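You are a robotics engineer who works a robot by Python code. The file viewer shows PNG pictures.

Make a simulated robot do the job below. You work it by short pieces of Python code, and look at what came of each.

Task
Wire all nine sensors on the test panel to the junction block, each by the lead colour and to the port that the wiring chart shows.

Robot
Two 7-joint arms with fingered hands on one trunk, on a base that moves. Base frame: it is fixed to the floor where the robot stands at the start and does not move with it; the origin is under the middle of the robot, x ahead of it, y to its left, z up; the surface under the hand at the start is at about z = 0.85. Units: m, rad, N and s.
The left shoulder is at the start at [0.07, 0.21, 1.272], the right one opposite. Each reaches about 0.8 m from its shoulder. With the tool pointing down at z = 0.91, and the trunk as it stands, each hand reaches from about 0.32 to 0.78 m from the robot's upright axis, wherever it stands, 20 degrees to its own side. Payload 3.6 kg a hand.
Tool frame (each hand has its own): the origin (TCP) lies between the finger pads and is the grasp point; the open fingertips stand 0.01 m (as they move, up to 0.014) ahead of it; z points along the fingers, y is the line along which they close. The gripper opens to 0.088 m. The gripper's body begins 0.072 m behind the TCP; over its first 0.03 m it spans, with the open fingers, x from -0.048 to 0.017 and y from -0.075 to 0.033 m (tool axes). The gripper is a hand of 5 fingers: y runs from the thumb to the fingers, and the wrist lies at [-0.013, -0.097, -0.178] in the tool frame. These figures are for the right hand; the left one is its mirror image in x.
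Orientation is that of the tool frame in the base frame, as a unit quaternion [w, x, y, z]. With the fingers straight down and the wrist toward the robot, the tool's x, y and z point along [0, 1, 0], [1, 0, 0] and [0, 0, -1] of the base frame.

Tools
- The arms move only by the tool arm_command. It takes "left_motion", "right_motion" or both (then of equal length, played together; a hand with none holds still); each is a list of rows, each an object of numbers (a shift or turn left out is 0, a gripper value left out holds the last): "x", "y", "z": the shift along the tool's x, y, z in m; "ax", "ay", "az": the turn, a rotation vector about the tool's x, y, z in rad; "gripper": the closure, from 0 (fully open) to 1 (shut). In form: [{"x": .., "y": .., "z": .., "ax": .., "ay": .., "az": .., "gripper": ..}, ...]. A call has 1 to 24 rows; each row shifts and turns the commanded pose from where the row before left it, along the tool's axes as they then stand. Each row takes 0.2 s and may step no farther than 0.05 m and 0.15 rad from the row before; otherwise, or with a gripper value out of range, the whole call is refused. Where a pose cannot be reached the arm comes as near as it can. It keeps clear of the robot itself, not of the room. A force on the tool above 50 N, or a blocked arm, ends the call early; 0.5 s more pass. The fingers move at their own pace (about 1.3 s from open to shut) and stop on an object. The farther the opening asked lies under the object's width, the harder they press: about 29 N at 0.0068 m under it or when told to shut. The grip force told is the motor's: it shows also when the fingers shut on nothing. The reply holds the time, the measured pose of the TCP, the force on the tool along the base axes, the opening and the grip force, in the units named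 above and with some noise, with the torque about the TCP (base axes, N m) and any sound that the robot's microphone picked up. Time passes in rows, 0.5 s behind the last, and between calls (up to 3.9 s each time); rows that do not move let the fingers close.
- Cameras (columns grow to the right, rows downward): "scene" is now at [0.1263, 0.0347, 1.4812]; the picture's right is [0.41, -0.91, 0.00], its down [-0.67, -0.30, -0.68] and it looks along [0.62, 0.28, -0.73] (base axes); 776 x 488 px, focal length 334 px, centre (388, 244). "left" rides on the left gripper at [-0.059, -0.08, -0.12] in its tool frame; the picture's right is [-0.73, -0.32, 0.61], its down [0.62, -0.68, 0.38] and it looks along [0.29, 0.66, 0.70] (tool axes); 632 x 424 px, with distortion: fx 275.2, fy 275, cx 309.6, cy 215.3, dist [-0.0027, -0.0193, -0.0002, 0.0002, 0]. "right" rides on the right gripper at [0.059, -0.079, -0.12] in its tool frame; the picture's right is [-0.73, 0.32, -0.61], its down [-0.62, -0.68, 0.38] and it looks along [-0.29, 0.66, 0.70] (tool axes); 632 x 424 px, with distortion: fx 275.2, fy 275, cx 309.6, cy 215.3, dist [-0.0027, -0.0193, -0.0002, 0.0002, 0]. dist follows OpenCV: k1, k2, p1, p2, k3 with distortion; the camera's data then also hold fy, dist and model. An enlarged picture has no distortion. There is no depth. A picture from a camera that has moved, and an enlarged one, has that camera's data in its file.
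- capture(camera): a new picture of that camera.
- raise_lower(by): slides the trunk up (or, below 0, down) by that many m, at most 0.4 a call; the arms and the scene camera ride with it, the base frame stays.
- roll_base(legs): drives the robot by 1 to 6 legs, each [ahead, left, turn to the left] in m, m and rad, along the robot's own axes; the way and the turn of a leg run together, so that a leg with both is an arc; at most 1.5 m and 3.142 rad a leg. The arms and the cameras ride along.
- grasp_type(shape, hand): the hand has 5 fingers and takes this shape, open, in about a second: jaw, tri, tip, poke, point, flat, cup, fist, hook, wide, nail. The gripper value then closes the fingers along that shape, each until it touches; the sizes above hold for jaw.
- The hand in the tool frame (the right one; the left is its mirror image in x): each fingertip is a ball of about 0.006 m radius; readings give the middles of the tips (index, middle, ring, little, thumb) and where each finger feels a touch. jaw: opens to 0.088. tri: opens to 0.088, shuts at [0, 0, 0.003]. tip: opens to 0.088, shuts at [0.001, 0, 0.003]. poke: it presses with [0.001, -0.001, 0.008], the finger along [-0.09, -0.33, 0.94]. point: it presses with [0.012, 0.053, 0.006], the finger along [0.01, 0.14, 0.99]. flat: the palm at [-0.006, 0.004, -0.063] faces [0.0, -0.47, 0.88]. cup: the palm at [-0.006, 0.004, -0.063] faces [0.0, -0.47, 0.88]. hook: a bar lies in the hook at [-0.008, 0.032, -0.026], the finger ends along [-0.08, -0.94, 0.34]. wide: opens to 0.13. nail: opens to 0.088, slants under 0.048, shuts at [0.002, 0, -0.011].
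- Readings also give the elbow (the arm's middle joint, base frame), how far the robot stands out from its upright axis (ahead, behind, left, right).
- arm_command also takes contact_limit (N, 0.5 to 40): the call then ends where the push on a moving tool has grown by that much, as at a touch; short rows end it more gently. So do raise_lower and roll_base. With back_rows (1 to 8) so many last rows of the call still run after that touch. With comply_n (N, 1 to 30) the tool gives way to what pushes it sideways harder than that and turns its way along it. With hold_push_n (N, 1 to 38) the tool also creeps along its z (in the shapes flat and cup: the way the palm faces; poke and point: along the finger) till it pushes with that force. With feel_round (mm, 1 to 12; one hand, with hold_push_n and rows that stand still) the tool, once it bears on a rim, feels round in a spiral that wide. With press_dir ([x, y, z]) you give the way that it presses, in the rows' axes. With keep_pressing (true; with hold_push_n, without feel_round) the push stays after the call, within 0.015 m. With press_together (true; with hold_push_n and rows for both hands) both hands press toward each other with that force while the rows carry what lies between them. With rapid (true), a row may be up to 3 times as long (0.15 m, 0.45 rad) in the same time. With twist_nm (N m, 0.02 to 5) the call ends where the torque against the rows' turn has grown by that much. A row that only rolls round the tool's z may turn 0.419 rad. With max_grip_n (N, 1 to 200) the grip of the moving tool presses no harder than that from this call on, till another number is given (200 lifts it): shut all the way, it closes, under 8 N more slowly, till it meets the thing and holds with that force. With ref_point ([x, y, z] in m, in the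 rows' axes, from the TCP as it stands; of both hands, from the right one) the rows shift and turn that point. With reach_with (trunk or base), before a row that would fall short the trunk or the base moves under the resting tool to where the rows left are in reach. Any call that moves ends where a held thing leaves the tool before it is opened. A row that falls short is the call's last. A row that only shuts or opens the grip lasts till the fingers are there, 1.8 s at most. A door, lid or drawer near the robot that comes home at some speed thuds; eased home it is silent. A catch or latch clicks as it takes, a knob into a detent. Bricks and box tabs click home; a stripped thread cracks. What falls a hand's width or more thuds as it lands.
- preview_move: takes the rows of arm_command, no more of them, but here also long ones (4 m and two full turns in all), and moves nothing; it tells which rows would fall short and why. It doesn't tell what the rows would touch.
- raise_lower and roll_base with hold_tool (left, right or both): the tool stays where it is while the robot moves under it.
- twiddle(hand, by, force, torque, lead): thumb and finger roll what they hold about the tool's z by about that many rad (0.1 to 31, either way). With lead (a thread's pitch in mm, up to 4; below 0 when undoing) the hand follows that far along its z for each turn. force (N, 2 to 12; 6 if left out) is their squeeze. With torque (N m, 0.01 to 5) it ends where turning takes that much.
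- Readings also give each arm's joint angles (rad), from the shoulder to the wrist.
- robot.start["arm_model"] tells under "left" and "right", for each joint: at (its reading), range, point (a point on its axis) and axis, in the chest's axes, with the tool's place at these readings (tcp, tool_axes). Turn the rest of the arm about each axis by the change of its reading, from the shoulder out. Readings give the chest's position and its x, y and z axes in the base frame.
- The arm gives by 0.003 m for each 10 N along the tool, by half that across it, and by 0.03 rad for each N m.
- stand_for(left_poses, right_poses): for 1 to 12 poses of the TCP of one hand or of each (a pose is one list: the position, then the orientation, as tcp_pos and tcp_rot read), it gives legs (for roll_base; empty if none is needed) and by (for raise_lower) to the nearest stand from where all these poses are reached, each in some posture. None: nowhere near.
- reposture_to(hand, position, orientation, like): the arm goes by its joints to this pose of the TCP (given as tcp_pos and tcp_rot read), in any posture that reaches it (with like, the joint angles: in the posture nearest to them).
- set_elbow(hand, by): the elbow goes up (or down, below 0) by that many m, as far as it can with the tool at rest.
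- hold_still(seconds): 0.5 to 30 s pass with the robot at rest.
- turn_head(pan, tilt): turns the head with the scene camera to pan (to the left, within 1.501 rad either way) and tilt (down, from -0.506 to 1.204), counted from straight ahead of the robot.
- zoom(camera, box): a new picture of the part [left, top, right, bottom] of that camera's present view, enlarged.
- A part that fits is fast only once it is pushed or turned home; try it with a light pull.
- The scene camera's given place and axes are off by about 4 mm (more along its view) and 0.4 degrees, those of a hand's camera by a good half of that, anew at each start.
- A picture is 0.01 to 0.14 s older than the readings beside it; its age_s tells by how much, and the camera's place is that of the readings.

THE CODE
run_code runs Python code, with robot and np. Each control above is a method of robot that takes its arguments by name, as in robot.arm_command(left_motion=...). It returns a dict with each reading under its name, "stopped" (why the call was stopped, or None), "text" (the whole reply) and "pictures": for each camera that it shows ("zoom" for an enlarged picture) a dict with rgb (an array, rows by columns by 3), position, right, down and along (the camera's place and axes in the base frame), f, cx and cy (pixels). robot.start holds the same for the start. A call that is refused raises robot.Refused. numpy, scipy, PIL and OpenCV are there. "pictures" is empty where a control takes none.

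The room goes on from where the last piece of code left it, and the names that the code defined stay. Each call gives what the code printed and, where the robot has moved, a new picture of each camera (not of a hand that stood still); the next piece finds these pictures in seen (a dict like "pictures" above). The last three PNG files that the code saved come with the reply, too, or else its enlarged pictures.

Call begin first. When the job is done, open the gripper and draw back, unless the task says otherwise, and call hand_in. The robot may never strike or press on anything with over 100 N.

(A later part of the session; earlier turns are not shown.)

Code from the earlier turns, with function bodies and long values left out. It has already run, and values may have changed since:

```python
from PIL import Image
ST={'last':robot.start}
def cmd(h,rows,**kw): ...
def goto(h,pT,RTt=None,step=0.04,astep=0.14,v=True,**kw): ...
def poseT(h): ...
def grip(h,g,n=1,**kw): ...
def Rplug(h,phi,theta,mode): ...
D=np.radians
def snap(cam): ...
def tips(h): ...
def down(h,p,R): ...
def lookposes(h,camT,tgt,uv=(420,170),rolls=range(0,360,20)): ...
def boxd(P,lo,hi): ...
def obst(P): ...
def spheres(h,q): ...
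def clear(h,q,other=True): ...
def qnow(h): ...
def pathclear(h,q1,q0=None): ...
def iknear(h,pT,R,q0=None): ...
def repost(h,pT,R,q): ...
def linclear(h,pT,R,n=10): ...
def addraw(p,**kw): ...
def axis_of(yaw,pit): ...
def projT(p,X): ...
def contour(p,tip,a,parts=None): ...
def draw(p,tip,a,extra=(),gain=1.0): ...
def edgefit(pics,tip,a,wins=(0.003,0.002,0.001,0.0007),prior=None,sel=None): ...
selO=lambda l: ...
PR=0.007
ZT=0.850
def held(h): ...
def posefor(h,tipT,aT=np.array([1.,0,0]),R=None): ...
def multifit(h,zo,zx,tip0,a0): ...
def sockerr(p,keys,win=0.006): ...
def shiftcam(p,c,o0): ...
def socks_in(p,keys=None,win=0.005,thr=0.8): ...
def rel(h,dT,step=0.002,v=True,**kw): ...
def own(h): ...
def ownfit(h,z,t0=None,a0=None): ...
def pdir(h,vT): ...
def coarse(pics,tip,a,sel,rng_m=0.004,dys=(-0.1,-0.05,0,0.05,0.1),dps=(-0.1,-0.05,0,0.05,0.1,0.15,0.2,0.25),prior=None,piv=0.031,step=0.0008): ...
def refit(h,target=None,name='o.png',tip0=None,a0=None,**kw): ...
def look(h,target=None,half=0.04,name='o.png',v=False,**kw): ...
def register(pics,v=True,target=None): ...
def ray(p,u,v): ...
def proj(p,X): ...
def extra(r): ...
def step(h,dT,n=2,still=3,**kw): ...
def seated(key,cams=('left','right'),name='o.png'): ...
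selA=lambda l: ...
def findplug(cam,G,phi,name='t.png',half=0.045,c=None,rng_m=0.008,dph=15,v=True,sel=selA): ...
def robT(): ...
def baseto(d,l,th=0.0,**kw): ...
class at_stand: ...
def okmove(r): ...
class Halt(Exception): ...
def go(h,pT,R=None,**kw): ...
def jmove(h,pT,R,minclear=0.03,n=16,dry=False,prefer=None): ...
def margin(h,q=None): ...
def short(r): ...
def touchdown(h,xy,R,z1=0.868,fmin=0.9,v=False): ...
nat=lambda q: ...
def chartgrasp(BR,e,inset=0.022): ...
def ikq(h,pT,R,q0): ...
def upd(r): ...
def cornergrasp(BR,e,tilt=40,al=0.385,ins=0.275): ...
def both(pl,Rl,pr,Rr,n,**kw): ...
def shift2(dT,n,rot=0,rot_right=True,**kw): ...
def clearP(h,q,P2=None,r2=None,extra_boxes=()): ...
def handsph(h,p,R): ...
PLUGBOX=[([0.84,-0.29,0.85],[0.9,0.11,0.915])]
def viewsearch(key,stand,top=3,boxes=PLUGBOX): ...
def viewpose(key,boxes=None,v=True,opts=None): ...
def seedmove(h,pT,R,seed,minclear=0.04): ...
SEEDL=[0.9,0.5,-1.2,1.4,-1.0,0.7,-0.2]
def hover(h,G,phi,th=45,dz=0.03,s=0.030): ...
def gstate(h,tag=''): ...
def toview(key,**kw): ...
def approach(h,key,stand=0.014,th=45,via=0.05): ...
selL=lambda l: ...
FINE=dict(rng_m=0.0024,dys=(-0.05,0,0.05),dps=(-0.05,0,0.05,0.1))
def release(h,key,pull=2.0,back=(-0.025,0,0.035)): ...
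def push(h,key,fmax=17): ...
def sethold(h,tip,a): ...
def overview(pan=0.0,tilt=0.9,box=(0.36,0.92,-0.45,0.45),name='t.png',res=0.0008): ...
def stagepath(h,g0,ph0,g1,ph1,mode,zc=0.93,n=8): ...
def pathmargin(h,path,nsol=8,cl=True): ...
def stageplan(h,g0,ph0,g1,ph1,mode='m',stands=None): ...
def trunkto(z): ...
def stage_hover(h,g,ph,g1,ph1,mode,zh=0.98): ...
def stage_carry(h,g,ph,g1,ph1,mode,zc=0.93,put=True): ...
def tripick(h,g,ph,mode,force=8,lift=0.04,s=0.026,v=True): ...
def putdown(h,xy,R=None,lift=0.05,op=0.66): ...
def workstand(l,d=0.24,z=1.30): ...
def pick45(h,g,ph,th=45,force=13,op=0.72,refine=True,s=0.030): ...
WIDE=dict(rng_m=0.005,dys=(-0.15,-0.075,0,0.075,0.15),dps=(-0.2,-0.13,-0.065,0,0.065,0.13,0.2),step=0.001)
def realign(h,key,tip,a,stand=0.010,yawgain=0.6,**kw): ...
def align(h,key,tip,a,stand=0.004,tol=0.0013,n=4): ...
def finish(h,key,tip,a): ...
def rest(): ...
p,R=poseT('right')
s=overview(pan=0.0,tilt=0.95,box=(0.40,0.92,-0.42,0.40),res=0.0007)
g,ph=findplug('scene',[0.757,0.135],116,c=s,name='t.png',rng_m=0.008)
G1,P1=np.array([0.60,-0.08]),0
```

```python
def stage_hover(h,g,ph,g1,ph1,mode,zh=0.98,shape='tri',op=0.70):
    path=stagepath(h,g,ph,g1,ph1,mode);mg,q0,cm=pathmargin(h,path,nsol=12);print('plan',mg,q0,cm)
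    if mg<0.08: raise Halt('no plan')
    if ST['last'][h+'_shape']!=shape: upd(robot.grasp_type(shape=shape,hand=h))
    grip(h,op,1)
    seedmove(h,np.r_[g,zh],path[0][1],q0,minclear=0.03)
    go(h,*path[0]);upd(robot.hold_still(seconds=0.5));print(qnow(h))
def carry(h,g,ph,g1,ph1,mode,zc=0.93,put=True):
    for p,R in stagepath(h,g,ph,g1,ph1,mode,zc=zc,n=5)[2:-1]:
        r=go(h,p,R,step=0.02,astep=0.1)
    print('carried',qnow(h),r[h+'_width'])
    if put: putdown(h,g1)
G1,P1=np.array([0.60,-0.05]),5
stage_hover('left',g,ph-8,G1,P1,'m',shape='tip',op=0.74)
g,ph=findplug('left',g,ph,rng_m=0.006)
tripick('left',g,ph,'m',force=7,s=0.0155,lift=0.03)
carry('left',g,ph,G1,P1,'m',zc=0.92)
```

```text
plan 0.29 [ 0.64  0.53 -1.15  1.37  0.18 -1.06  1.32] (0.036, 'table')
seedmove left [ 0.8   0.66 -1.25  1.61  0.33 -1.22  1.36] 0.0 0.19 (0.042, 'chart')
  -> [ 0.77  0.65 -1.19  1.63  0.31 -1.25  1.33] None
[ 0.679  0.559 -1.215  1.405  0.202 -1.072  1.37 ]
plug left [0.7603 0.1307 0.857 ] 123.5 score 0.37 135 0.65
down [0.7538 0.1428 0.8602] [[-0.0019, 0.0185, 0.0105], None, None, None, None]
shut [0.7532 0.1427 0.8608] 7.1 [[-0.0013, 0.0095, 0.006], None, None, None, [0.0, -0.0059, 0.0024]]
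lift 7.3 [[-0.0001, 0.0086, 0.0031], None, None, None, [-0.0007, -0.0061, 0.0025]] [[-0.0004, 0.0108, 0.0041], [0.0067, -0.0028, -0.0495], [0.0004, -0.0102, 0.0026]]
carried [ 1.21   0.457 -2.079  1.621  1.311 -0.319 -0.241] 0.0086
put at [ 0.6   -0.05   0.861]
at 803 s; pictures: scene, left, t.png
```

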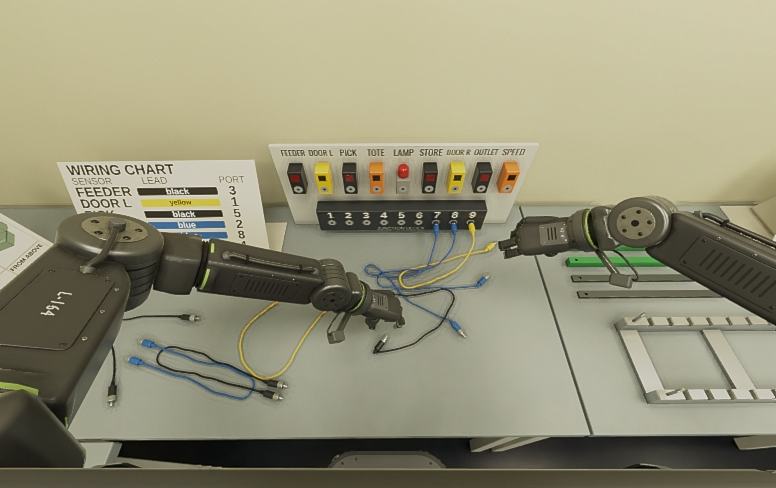

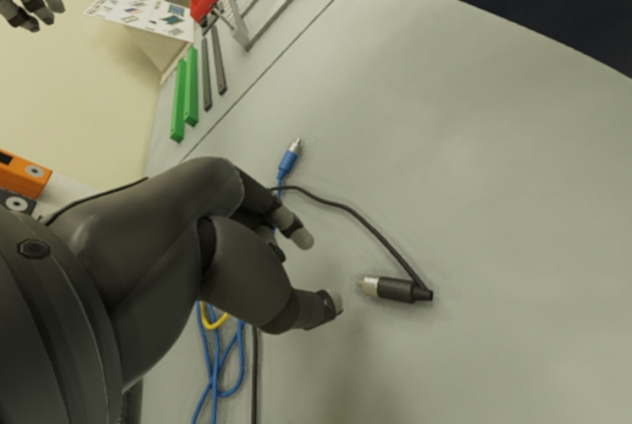

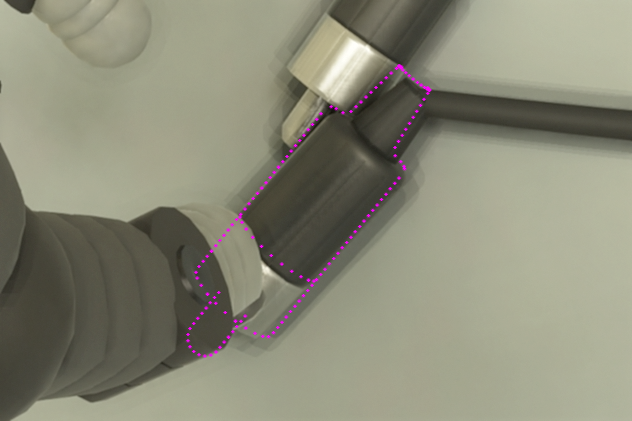

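```python
go('left',[0.60,0.05,1.0]);go('left',[0.62,0.30,1.08],Rplug('left',D(30),D(10),'m'))
s=overview(pan=0.0,tilt=0.95,box=(0.45,0.92,-0.42,0.30),res=0.0007)
```

```text
at 806 s; pictures: scene, left, t.png
```

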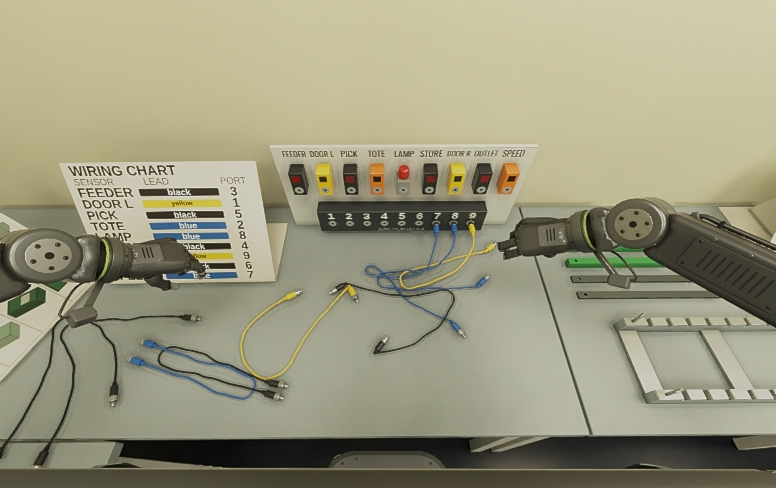

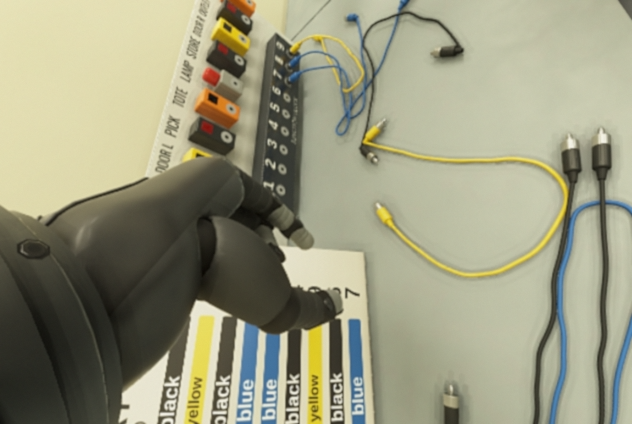

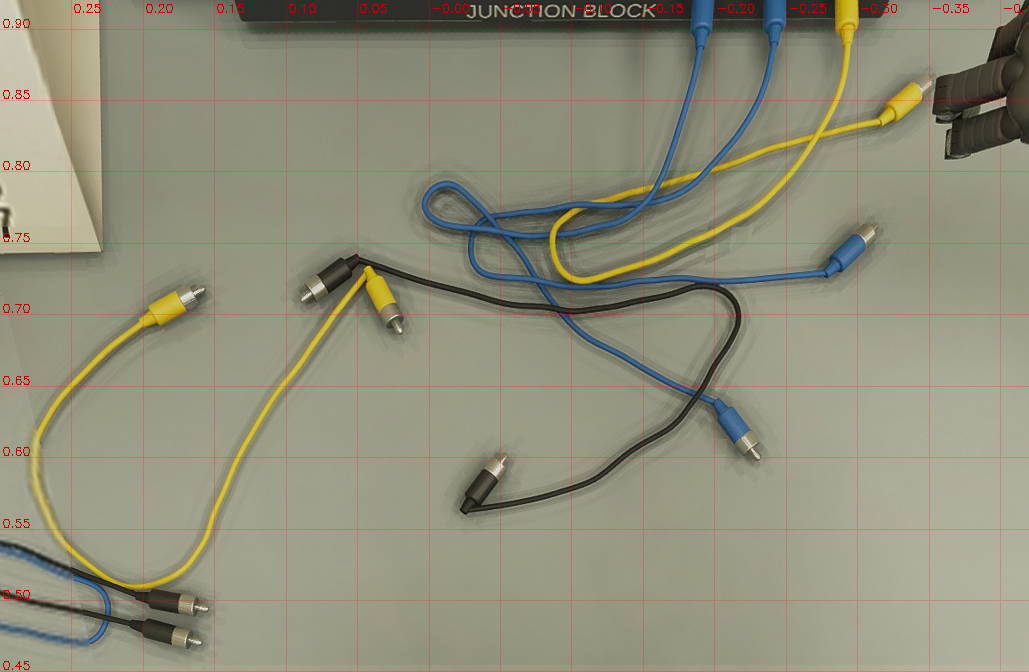

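```python
g,ph=findplug('scene',[0.583,-0.04],-35,c=s,name=None,rng_m=0.008)
upd(robot.grasp_type(shape='fist',hand='left'))
with at_stand(0.2,-0.05,1.385): pass
seedmove('left',[0.66,0.22,1.2],ST['Rv'],SEEDL)
workstand(0.02,d=0.20)
Rk=Rplug('right',D(ph+10),D(45),'m');print(qnow('right'),linclear('right',[g[0],g[1],0.93],Rk))
go('right',[g[0],g[1],0.95],Rk);print(qnow('right'))
def pick45(h,g,ph,th=45,force=13,op=0.72,refine=True,s=0.030,dph=0,zmax=0.8622):
    if ST['last'][h+'_shape']!='tip': upd(robot.grasp_type(shape='tip',hand=h))
    grip(h,op,1)
    def hov(dz):
        a=axis_of(D(ph),0)[:2];return hover(h,np.array(g)+a*(0.030-s),ph+dph,th,dz=dz)
    p,R=hov(0.035)
    if refine:
        upd(robot.hold_still(seconds=0.5));g2,ph2=findplug(h,g,ph,rng_m=0.005,dph=6,name='t.png')
        if ST['fscore']<0.25 or np.linalg.norm(g2-g)>0.006: raise Halt('weak fit')
        g,ph=g2,ph2
    p,R=hov(0.018)
    p0=touchdown(h,p[:2],R,fmin=1.2);t=ST['last'].get(h+'_touch');print('down',p0.round(4),((p0-p)[:2]*1000).round(1),t and [t[0],t[4]])
    ST['pk']=(g,ph,s)
    if p0[2]>zmax: raise Halt('tips rest on something')
    shut45(h,force)
def shut45(h,force=13):
    g,ph,s=ST['pk']
    cmd(h,[dict(gripper=1.0)]*4,hold_push_n=2,press_dir=pdir(h,[0,0,-1]),max_grip_n=force);gstate(h,'shut')
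    p,R=poseT(h);a=R[:,2]*[1,1,0];a/=np.linalg.norm(a);c=p+R@np.array([0,0,0.003]);c[2]=min(c[2],ZT+PR+0.001);sethold(h,c+a*s,a)
    go(h,p+[0,0,0.012],R,step=0.003);gstate(h,'lift')
    if ST['last'][h+'_width']<0.003: raise Halt('nothing held')
pick45('right',g,ph,s=0.027,dph=10)
```

```text
plug scene [ 0.5781 -0.0367  0.857 ] -37.8 score 0.51 159 0.74
seedmove left [ 0.56  1.32 -0.88  1.58 -0.3   1.27 -0.66] 0.0 0.15 (0.157, 'chart')
  -> [ 0.56  1.33 -0.88  1.61 -0.29  1.25 -0.66] None
base [0.2003 0.0237 0.    ] None {}
trunk 1.3009 None
[ 0.71   1.225 -1.016  1.897  1.684 -0.742 -1.326] ((0.092, 'table'), np.float64(0.2), np.float64(0.0), array([-0.15,  0.41, -0.79,  2.26, -0.37, -1.04, -0.37]))
[ 0.187  0.606 -1.122  2.325 -0.349 -1.237 -0.037]
plug right [ 0.5752 -0.0372  0.8568] -35.0 score 0.55 153 0.8
down [ 0.5744 -0.0367  0.8607] [-1.3  1.3] None
shut z 0.8599 w 0.0075 g 12.9 tips [0.0013, 0.0101, 0.0032] [-0.0028, -0.0109, 0.0022] touch [0.0006, 0.0069, 0.0035] [-0.0029, -0.0065, 0.0024]
lift z 0.8716 w 0.0067 g 12.5 tips [0.0024, 0.0094, 0.0034] [-0.0051, -0.0096, 0.0022] touch [0.0017, 0.0057, 0.0028] [-0.0031, -0.0075, 0.0025]
at 833 s; pictures: scene, right, left, t.png
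```

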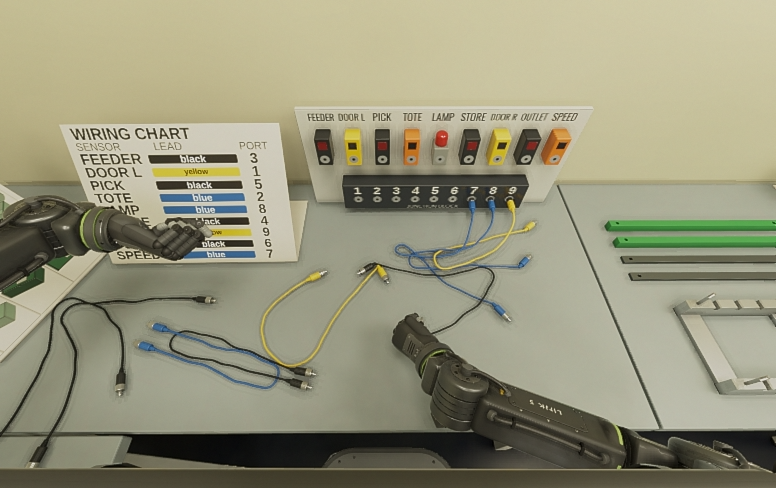

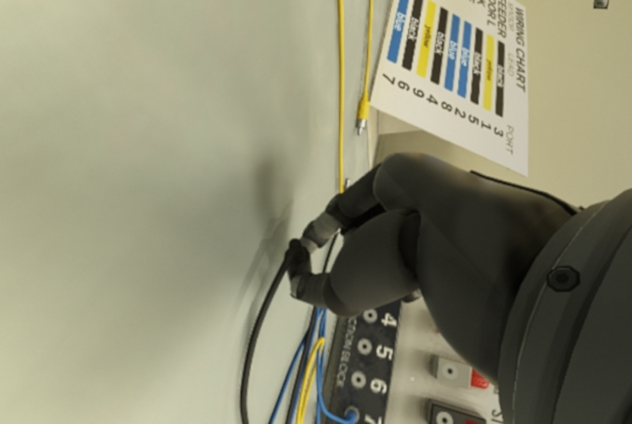

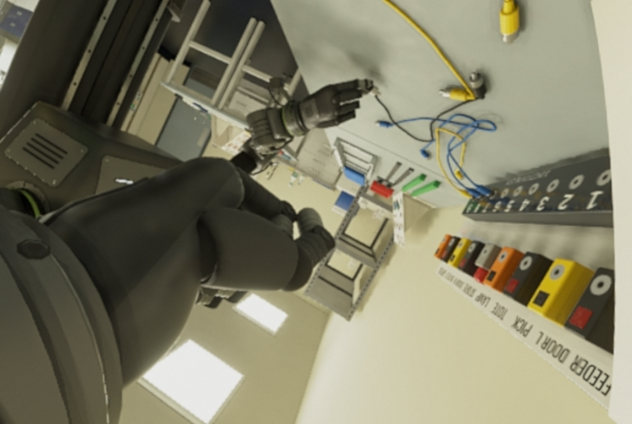

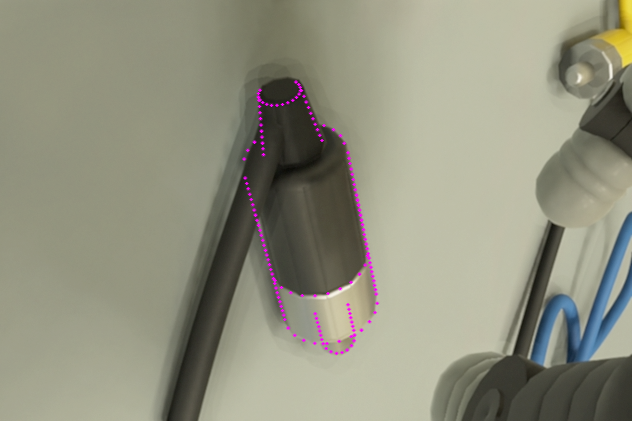

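```python
import inspect
upd(robot.hold_still(seconds=0.5));gstate('right')
z=own('right');t,a,txt=ownfit('right',z);print(txt,t,a, held('right'))
Image.fromarray(draw(z,t,a,gain=1.5)).save('o.png')
c=snap('right');Image.fromarray(c['rgb']).save('r.png')
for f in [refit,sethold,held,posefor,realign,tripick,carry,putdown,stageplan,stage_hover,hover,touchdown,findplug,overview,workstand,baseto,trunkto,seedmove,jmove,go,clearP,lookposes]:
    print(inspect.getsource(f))
print(PLUGBOX, WIDE, FINE)
```

```text
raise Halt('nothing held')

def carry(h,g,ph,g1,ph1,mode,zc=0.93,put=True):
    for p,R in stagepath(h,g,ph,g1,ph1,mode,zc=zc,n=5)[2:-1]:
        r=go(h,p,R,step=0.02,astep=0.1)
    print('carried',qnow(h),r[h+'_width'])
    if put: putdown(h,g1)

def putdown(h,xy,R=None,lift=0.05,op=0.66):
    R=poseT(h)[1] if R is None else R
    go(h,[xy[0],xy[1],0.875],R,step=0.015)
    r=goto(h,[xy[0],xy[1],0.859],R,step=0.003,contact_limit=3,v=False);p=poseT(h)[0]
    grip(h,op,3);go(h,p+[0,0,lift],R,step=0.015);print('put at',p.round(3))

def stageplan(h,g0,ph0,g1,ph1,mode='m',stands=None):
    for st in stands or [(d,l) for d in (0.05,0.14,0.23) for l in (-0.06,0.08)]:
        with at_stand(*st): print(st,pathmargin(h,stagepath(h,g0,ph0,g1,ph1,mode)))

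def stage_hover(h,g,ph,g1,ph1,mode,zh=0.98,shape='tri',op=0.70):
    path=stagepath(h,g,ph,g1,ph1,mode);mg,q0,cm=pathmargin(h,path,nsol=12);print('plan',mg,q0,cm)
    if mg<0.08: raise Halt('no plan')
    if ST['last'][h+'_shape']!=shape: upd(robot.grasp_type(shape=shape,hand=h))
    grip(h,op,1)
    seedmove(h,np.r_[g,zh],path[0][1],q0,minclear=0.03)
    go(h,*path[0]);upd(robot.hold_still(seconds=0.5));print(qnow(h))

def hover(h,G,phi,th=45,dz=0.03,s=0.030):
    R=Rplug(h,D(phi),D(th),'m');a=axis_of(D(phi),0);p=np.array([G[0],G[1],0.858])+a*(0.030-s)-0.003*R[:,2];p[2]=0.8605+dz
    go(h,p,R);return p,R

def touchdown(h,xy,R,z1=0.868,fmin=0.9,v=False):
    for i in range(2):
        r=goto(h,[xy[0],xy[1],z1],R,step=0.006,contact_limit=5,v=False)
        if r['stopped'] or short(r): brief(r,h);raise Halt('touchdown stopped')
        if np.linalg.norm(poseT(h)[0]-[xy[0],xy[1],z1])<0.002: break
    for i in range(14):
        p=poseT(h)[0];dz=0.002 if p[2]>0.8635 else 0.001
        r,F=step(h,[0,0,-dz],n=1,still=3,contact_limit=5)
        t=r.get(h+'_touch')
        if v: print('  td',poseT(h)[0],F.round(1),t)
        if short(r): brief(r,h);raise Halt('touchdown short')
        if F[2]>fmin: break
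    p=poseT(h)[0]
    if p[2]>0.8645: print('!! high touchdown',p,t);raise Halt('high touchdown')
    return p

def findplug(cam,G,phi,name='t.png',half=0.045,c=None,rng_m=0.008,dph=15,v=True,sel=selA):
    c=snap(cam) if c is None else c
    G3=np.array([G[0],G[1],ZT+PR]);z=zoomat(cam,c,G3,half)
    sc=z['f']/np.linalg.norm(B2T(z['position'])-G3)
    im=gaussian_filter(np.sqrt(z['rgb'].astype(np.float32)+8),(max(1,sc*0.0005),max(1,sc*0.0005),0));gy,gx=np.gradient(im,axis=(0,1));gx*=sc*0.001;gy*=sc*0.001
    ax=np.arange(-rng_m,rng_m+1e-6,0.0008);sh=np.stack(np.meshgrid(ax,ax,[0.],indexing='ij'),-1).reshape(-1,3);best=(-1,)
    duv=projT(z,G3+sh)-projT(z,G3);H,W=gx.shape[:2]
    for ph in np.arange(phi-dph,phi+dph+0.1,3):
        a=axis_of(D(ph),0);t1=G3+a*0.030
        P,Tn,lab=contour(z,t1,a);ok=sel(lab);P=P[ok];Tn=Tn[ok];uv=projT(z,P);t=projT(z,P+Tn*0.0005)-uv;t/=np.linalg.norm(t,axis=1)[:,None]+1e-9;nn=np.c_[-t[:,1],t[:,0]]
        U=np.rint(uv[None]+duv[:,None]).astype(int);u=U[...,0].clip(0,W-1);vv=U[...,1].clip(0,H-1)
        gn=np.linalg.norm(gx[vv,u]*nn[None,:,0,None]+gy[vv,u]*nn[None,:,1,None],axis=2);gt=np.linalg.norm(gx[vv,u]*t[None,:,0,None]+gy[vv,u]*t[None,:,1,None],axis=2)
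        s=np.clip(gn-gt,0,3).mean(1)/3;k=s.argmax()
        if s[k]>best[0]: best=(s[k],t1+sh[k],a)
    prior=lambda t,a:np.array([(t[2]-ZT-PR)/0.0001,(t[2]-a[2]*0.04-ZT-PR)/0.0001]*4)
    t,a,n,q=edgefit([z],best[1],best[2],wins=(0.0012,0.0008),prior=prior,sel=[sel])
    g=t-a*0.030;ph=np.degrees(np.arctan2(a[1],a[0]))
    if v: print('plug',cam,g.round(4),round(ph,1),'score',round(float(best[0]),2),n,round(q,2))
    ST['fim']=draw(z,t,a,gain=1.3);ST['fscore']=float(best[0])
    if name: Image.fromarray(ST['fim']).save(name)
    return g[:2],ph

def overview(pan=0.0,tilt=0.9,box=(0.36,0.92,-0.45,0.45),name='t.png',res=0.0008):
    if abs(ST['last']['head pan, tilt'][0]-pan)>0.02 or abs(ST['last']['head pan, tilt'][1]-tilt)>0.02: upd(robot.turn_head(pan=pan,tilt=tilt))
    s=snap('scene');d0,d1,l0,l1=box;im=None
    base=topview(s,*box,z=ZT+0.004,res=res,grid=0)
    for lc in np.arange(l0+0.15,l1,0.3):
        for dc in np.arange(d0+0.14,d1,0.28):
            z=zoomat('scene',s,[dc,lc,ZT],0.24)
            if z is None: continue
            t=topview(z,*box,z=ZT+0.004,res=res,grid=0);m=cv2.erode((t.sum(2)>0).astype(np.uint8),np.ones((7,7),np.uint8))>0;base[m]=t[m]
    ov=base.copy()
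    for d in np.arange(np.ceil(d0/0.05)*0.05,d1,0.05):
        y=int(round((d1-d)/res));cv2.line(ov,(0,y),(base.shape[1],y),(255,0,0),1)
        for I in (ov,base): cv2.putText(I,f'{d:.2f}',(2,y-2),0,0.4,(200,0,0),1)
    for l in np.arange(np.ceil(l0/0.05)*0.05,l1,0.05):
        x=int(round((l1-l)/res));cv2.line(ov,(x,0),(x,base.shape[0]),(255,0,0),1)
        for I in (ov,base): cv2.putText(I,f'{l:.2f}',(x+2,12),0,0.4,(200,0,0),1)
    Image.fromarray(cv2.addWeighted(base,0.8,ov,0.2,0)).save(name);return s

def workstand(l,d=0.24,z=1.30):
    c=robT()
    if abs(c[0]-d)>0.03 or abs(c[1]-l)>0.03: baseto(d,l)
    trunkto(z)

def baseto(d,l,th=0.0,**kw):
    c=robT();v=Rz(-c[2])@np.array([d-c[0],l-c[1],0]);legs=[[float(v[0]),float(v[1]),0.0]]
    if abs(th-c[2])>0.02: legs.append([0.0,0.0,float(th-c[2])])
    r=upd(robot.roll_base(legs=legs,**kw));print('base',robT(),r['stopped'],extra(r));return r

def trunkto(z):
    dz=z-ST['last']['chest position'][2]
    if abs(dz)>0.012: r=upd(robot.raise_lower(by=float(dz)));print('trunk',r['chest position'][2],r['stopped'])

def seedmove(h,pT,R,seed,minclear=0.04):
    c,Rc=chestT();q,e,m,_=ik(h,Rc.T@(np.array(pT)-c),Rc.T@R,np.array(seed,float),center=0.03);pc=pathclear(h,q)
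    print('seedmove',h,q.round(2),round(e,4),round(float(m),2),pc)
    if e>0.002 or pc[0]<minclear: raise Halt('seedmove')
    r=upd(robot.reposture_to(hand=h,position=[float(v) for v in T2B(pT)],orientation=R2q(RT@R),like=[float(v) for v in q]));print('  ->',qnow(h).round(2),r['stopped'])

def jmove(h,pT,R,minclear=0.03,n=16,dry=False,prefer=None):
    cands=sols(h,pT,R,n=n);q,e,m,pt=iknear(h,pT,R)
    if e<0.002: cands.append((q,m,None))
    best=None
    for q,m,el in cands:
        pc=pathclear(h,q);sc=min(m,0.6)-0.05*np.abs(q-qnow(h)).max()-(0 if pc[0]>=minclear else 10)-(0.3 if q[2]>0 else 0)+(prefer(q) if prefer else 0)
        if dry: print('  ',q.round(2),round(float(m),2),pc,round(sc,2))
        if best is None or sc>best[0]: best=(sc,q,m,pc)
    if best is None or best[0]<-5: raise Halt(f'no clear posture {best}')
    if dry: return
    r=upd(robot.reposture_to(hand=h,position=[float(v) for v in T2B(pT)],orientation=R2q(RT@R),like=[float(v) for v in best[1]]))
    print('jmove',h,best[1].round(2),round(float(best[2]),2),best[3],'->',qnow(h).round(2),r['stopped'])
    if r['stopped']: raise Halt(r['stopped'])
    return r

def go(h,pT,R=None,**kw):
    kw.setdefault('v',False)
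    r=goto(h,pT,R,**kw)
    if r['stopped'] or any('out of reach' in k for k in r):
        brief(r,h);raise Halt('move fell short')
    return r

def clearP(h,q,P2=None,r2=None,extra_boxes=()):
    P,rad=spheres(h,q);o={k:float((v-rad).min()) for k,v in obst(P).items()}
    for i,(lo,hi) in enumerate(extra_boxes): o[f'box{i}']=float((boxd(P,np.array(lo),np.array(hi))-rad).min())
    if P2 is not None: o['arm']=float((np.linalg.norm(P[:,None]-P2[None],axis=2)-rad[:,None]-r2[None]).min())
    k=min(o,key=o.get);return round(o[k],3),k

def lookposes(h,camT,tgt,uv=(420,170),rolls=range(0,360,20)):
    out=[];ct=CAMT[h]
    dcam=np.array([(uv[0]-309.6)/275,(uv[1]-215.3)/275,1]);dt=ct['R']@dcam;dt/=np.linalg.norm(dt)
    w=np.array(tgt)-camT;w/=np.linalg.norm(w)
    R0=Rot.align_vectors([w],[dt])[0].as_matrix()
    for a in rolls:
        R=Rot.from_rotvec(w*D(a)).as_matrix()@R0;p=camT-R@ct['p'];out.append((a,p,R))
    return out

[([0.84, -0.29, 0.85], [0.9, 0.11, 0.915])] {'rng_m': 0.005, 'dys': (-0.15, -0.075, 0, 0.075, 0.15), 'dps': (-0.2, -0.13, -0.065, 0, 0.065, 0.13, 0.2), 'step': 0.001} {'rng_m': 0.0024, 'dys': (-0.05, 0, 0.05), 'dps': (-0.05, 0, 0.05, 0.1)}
at 834 s; pictures: scene, o.png, r.png
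```

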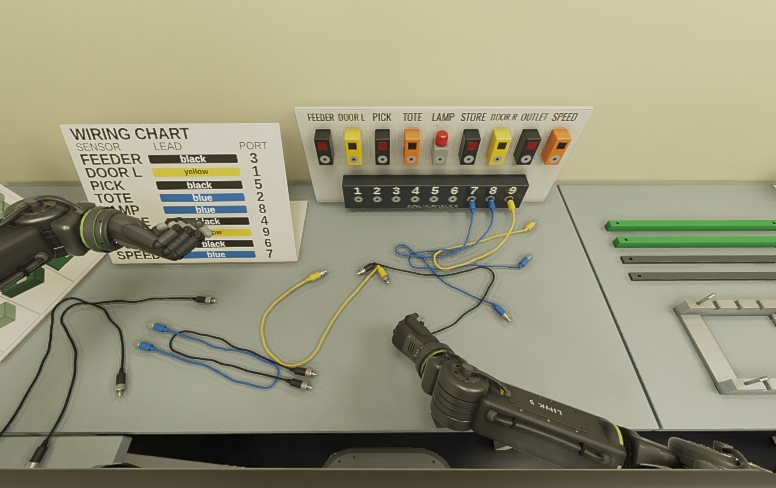

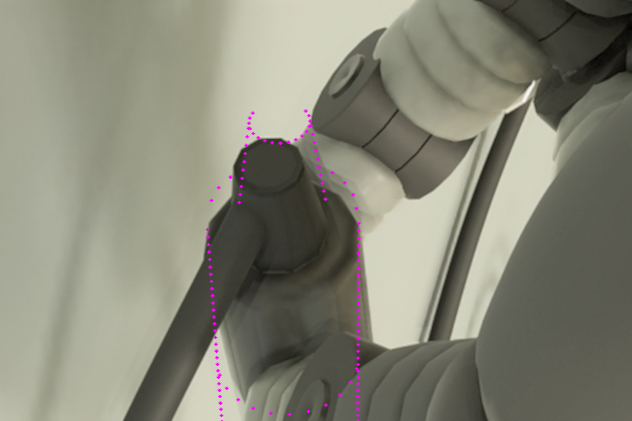

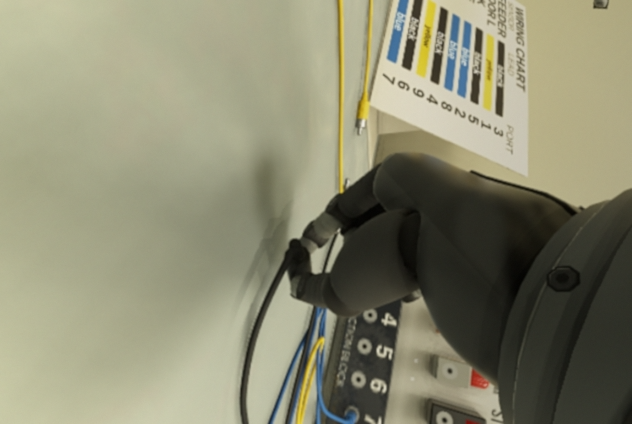

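```python
gstate('right');print(txt,t,a, held('right'))
```

```text
z 0.8718 w 0.0067 g 12.9 tips [0.0024, 0.0094, 0.0034] [-0.0051, -0.0096, 0.0022] touch [0.0021, 0.0061, 0.0031] [-0.0037, -0.0072, 0.003]
s 0.50 G [ 2.3 -1.   6.1] yaw -8.0 tilt 47.7 q 49 0.59 [ 0.6023 -0.0546  0.8643] [ 0.8405 -0.5394 -0.0502] (array([ 0.6016, -0.0485,  0.8697]), array([ 0.9095, -0.4157, -0.    ]))
at 834 s; pictures: none, as the robot has not moved
```

```python
R=Rplug('right',D(5),D(45),'m');p,_=poseT('right')
go('right',[0.615,-0.045,0.876],R,step=0.008,astep=0.06);gstate('right');print(qnow('right').round(2),margin('right'))
r=goto('right',[0.615,-0.045,0.859],R,step=0.002,contact_limit=2.5,v=False);print(r['stopped'],poseT('right')[0])
grip('right',0.70,3);p,R=poseT('right');go('right',p+[0,0,0.035],R,step=0.01)
upd(robot.hold_still(seconds=0.7))
g,ph=findplug('right',(0.615,-0.045),0,rng_m=0.012,dph=24)
```

```text
z 0.8761 w 0.006 g 12.5 tips [0.0024, 0.0094, 0.0034] [-0.0051, -0.0096, 0.0022] touch [0.0027, 0.0058, 0.0025] [-0.0037, -0.0064, 0.0025]
[ 0.54  0.86 -1.4   2.    0.04 -0.42 -0.25] 0.5182699999999998
stopped in row 9 (right hand): the force on the tool changed by as much as was asked; the commanded pose now lies on the row's line, as far along as the tool got [ 0.6147 -0.0458  0.8618]
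plug right [ 0.6073 -0.0413  0.857 ] -24.5 score 0.58 158 0.72
at 843 s; pictures: scene, right, t.png
```

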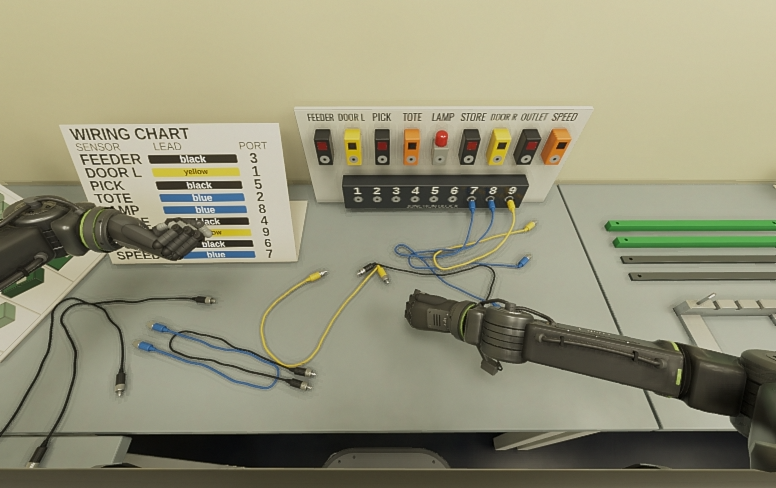

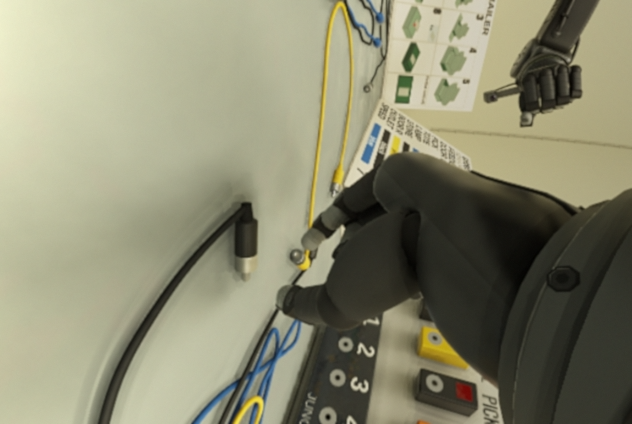

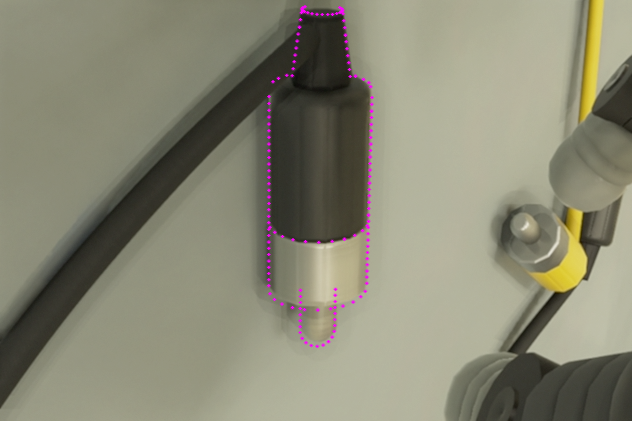

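```python
pick45('right',g,ph,refine=False);print(qnow('right').round(2),margin('right'))
z=own('right');t,a,txt=ownfit('right',z);print(txt)
Image.fromarray(draw(z,t,a,gain=1.5)).save('o.png')
```

```text
down [ 0.6041 -0.0395  0.8597] [-1.3  0.9] None
shut z 0.8595 w 0.0087 g 5.9 tips [0.0013, 0.0102, 0.0031] [-0.0024, -0.0111, 0.0015] touch [0.0006, 0.0069, 0.0026] [-0.0031, -0.0069, 0.003]
lift z 0.8709 w 0.0104 g 6.0 tips [0.0013, 0.0102, 0.0031] [-0.0031, -0.0127, 0.002] touch [0.0017, 0.0073, 0.0012] [-0.003, -0.0067, 0.0025]
[ 0.2   0.62 -1.16  2.04 -0.41 -0.93  0.07] 0.47826999999999975
s 0.57 G [ 4.8 -7.8 -4.8] yaw -5.1 tilt 49.2 q 50 0.76
at 856 s; pictures: scene, right, o.png
```

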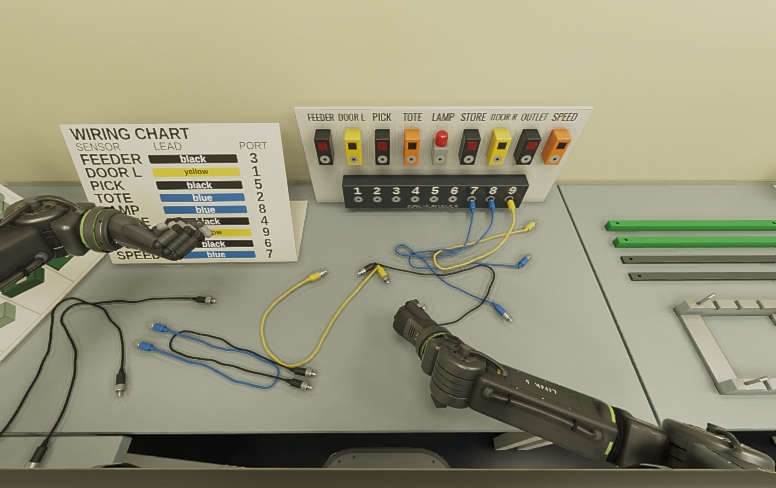

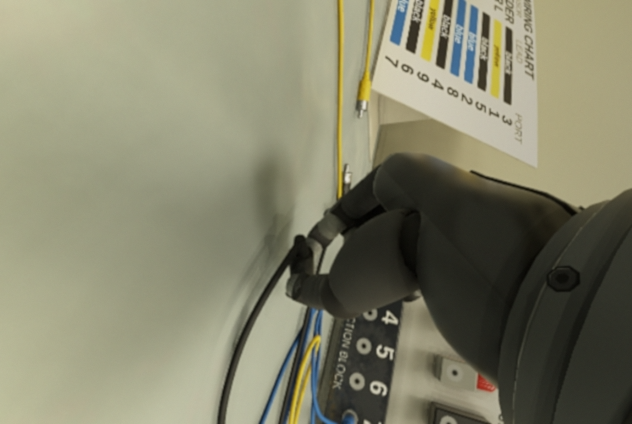

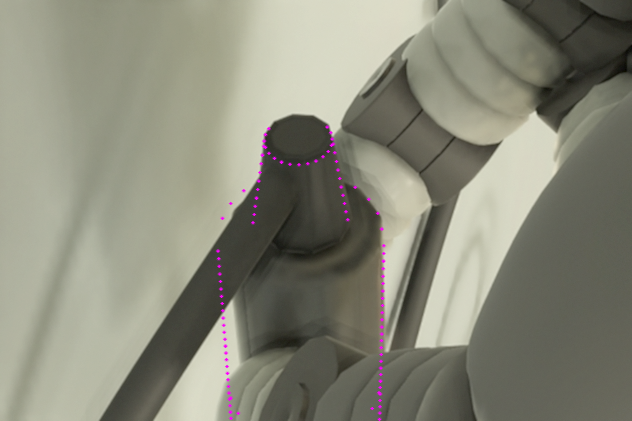

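```python
approach('right','p6',stand=0.016);toview('p6');upd(robot.hold_still(seconds=1.0));tip,a=look('right','p6',**WIDE)
```

```text
at p6 z 0.9052 w 0.009 g 5.7 tips [0.0024, 0.009, 0.0033] [-0.003, -0.0115, 0.0033] touch [0.0009, 0.0059, 0.0029] [-0.0026, -0.0071, 0.0031]
view p6 (0.09, 0.24, 0.07) (480, 180) 120 [ 0.797 -0.049  1.009] [ 0.8  0.3 -1.1  1.  -0.8  0.9 -0.5] 0.52 (0.045, 'box0')
fit s=0.45 yaw,pitch [ 1.9 -5.1] 147 0.71 moved [-0.8 -0.4 -5.6]
tip-socket mm [-16.2  -0.1  -4.4]
at 867 s; pictures: scene, right, left, o.png
```

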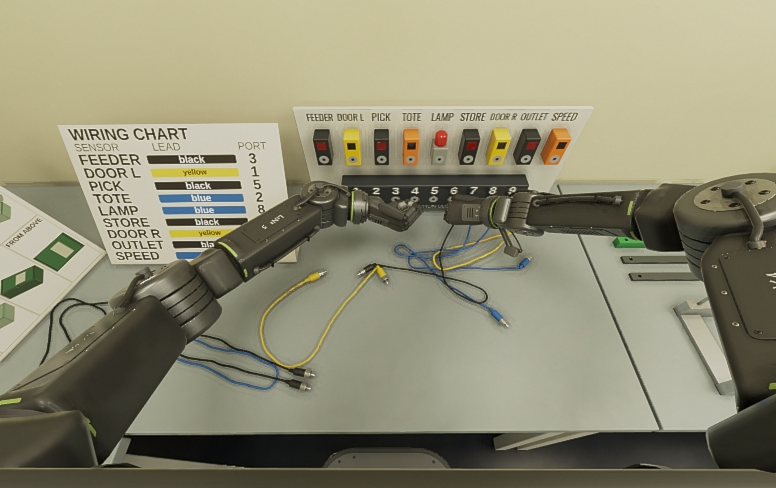

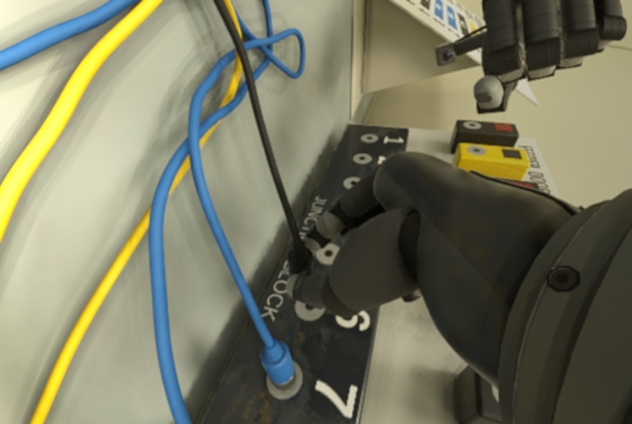

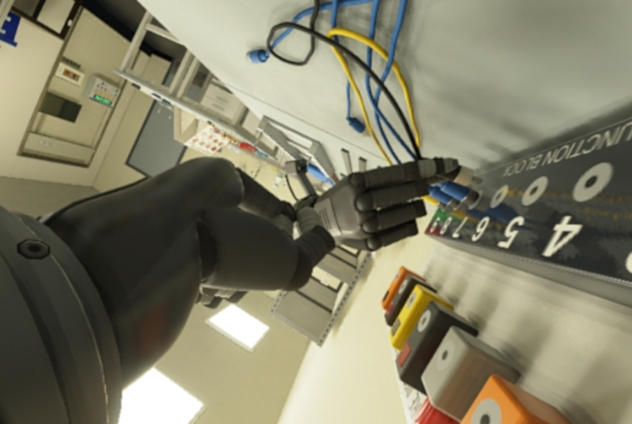

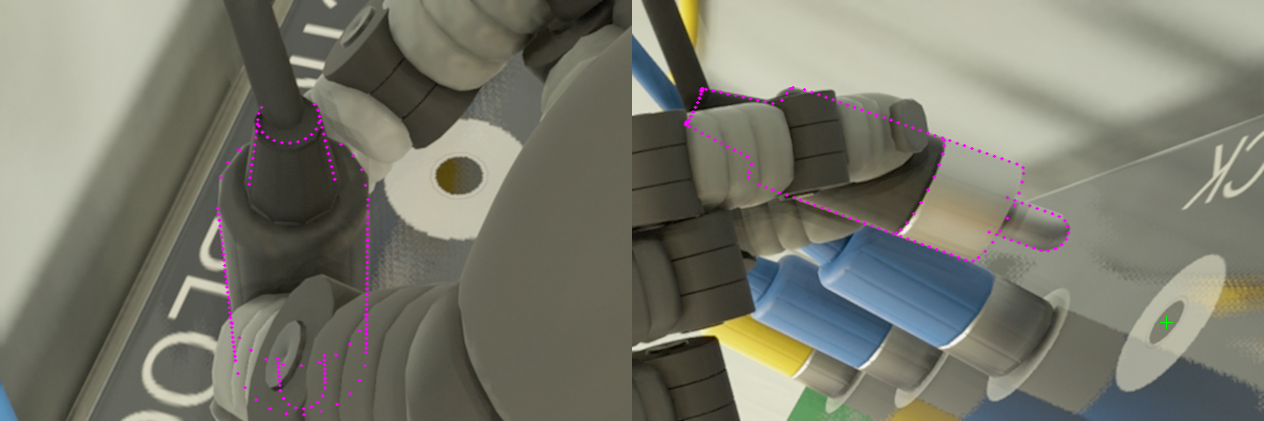

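```python
finish('right','p6',tip,a)
```

```text
fit s=0.56 yaw,pitch [-3.9  1.6] 150 0.61 moved [-0.6 -1.6  2.6]
tip-socket mm [-5.4 -0.4  1.1]
fit s=0.39 yaw,pitch [-1.3 -3.5] 128 0.7 moved [-0.3  0.2 -2.3]
tip-socket mm [ 4.4 -0.9  0.3]
fit s=0.29 yaw,pitch [-4.3  2.3] 139 0.87 moved [-3.1 -0.8 -1.4]
tip-socket mm [ 6.3 -1.7 -0.6]
push [(1.3, -1.9, 6.5), (3.8, -3.9, 12.9), (4.7, -5.7, 12.7), (8.3, -5.1, 13.3), (8.2, -6.0, 13.1), (9.0, -8.4, 13.2), (9.4, -11.3, 12.5), (9.7, -8.8, 13.3, 'snap')] Flat [-1.5 -0.1] snap True
pull [[-2.0, -0.2, 0.3], [-0.8, 1.0, -1.0], [2.4, 0.6, -1.7]] None
seated p6 depth mm [ 9.6 -0.2  0. ] [ 1.3 -3.2] 252 0.74
at 893 s; pictures: scene, right, o.png, o1.png, o2.png
```

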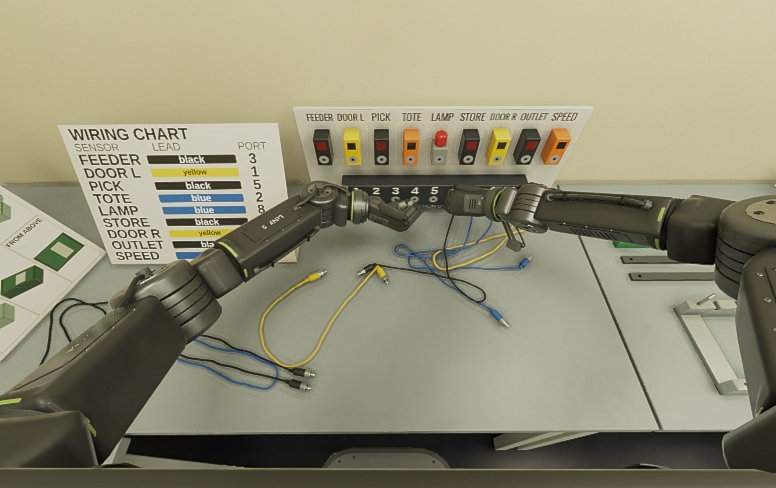

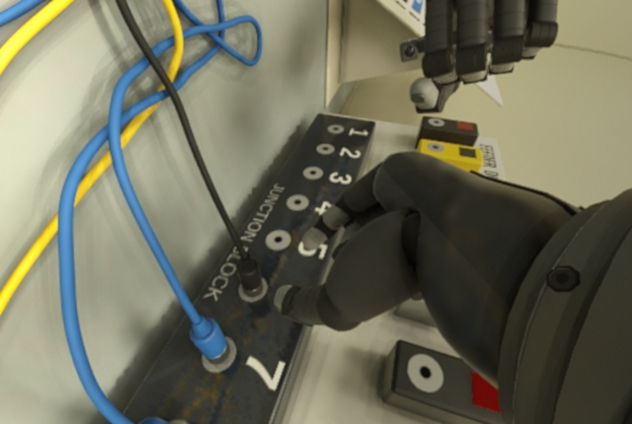

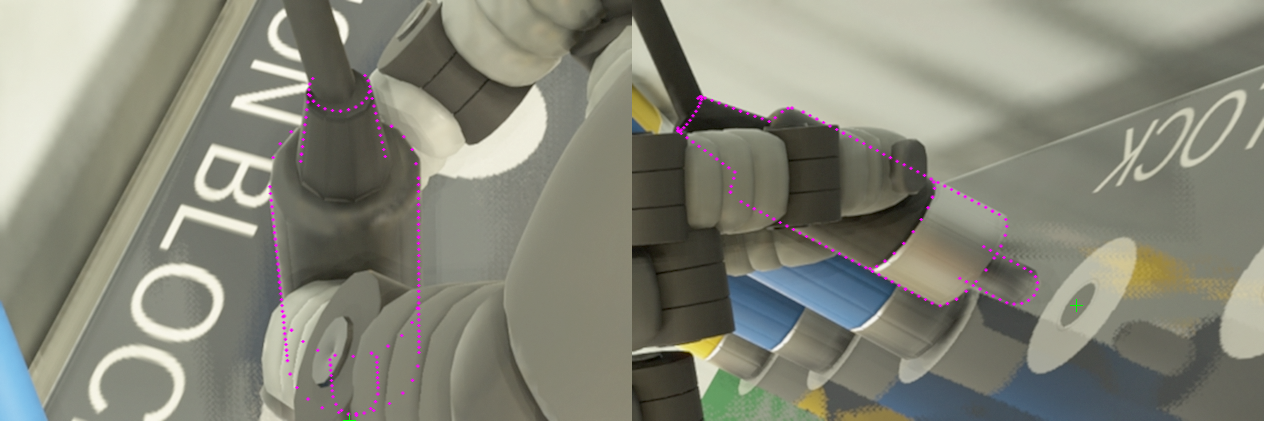

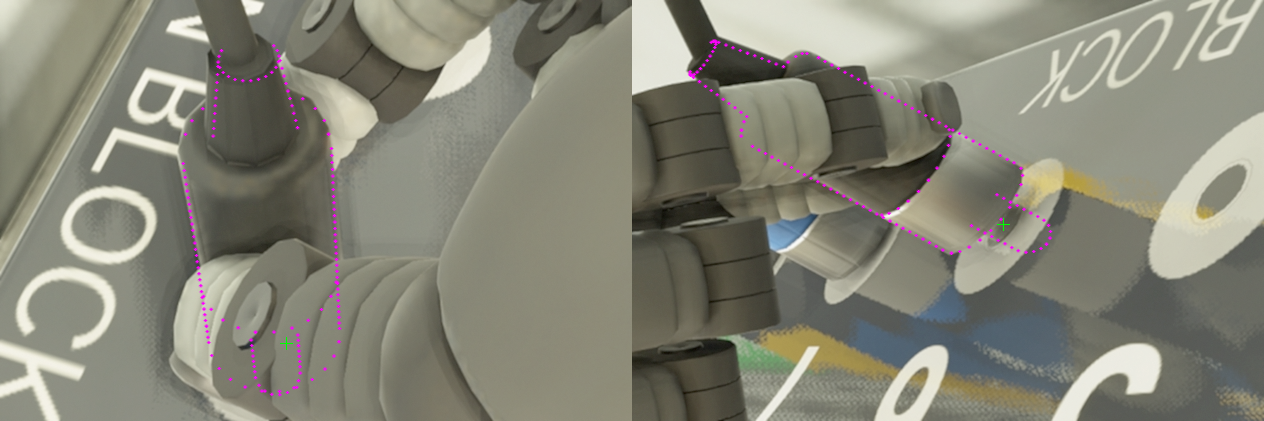

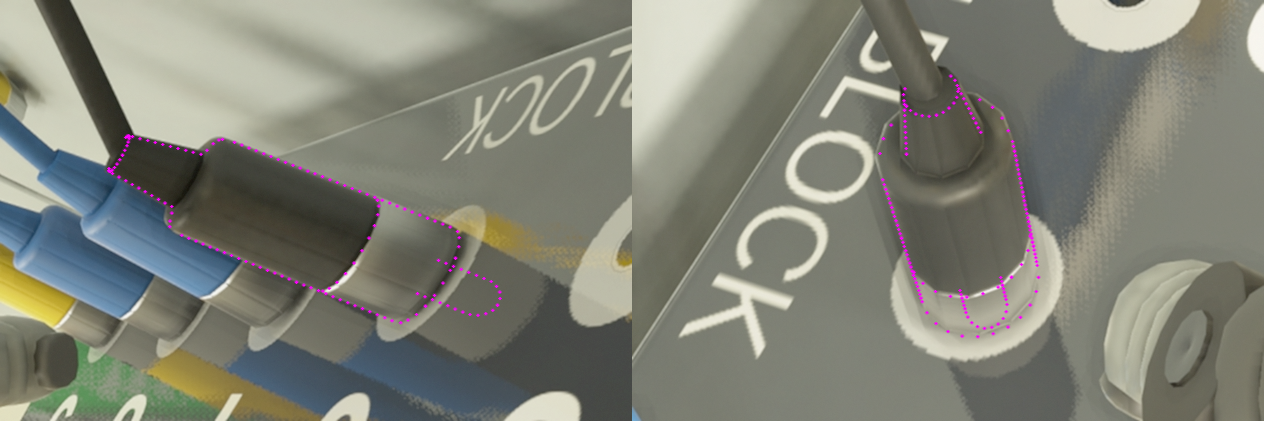

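```python
rest();s=overview(0,0.95,box=(0.40,0.92,-0.42,0.55))
```

```text
at 899 s; pictures: scene, right, left, t.png
```

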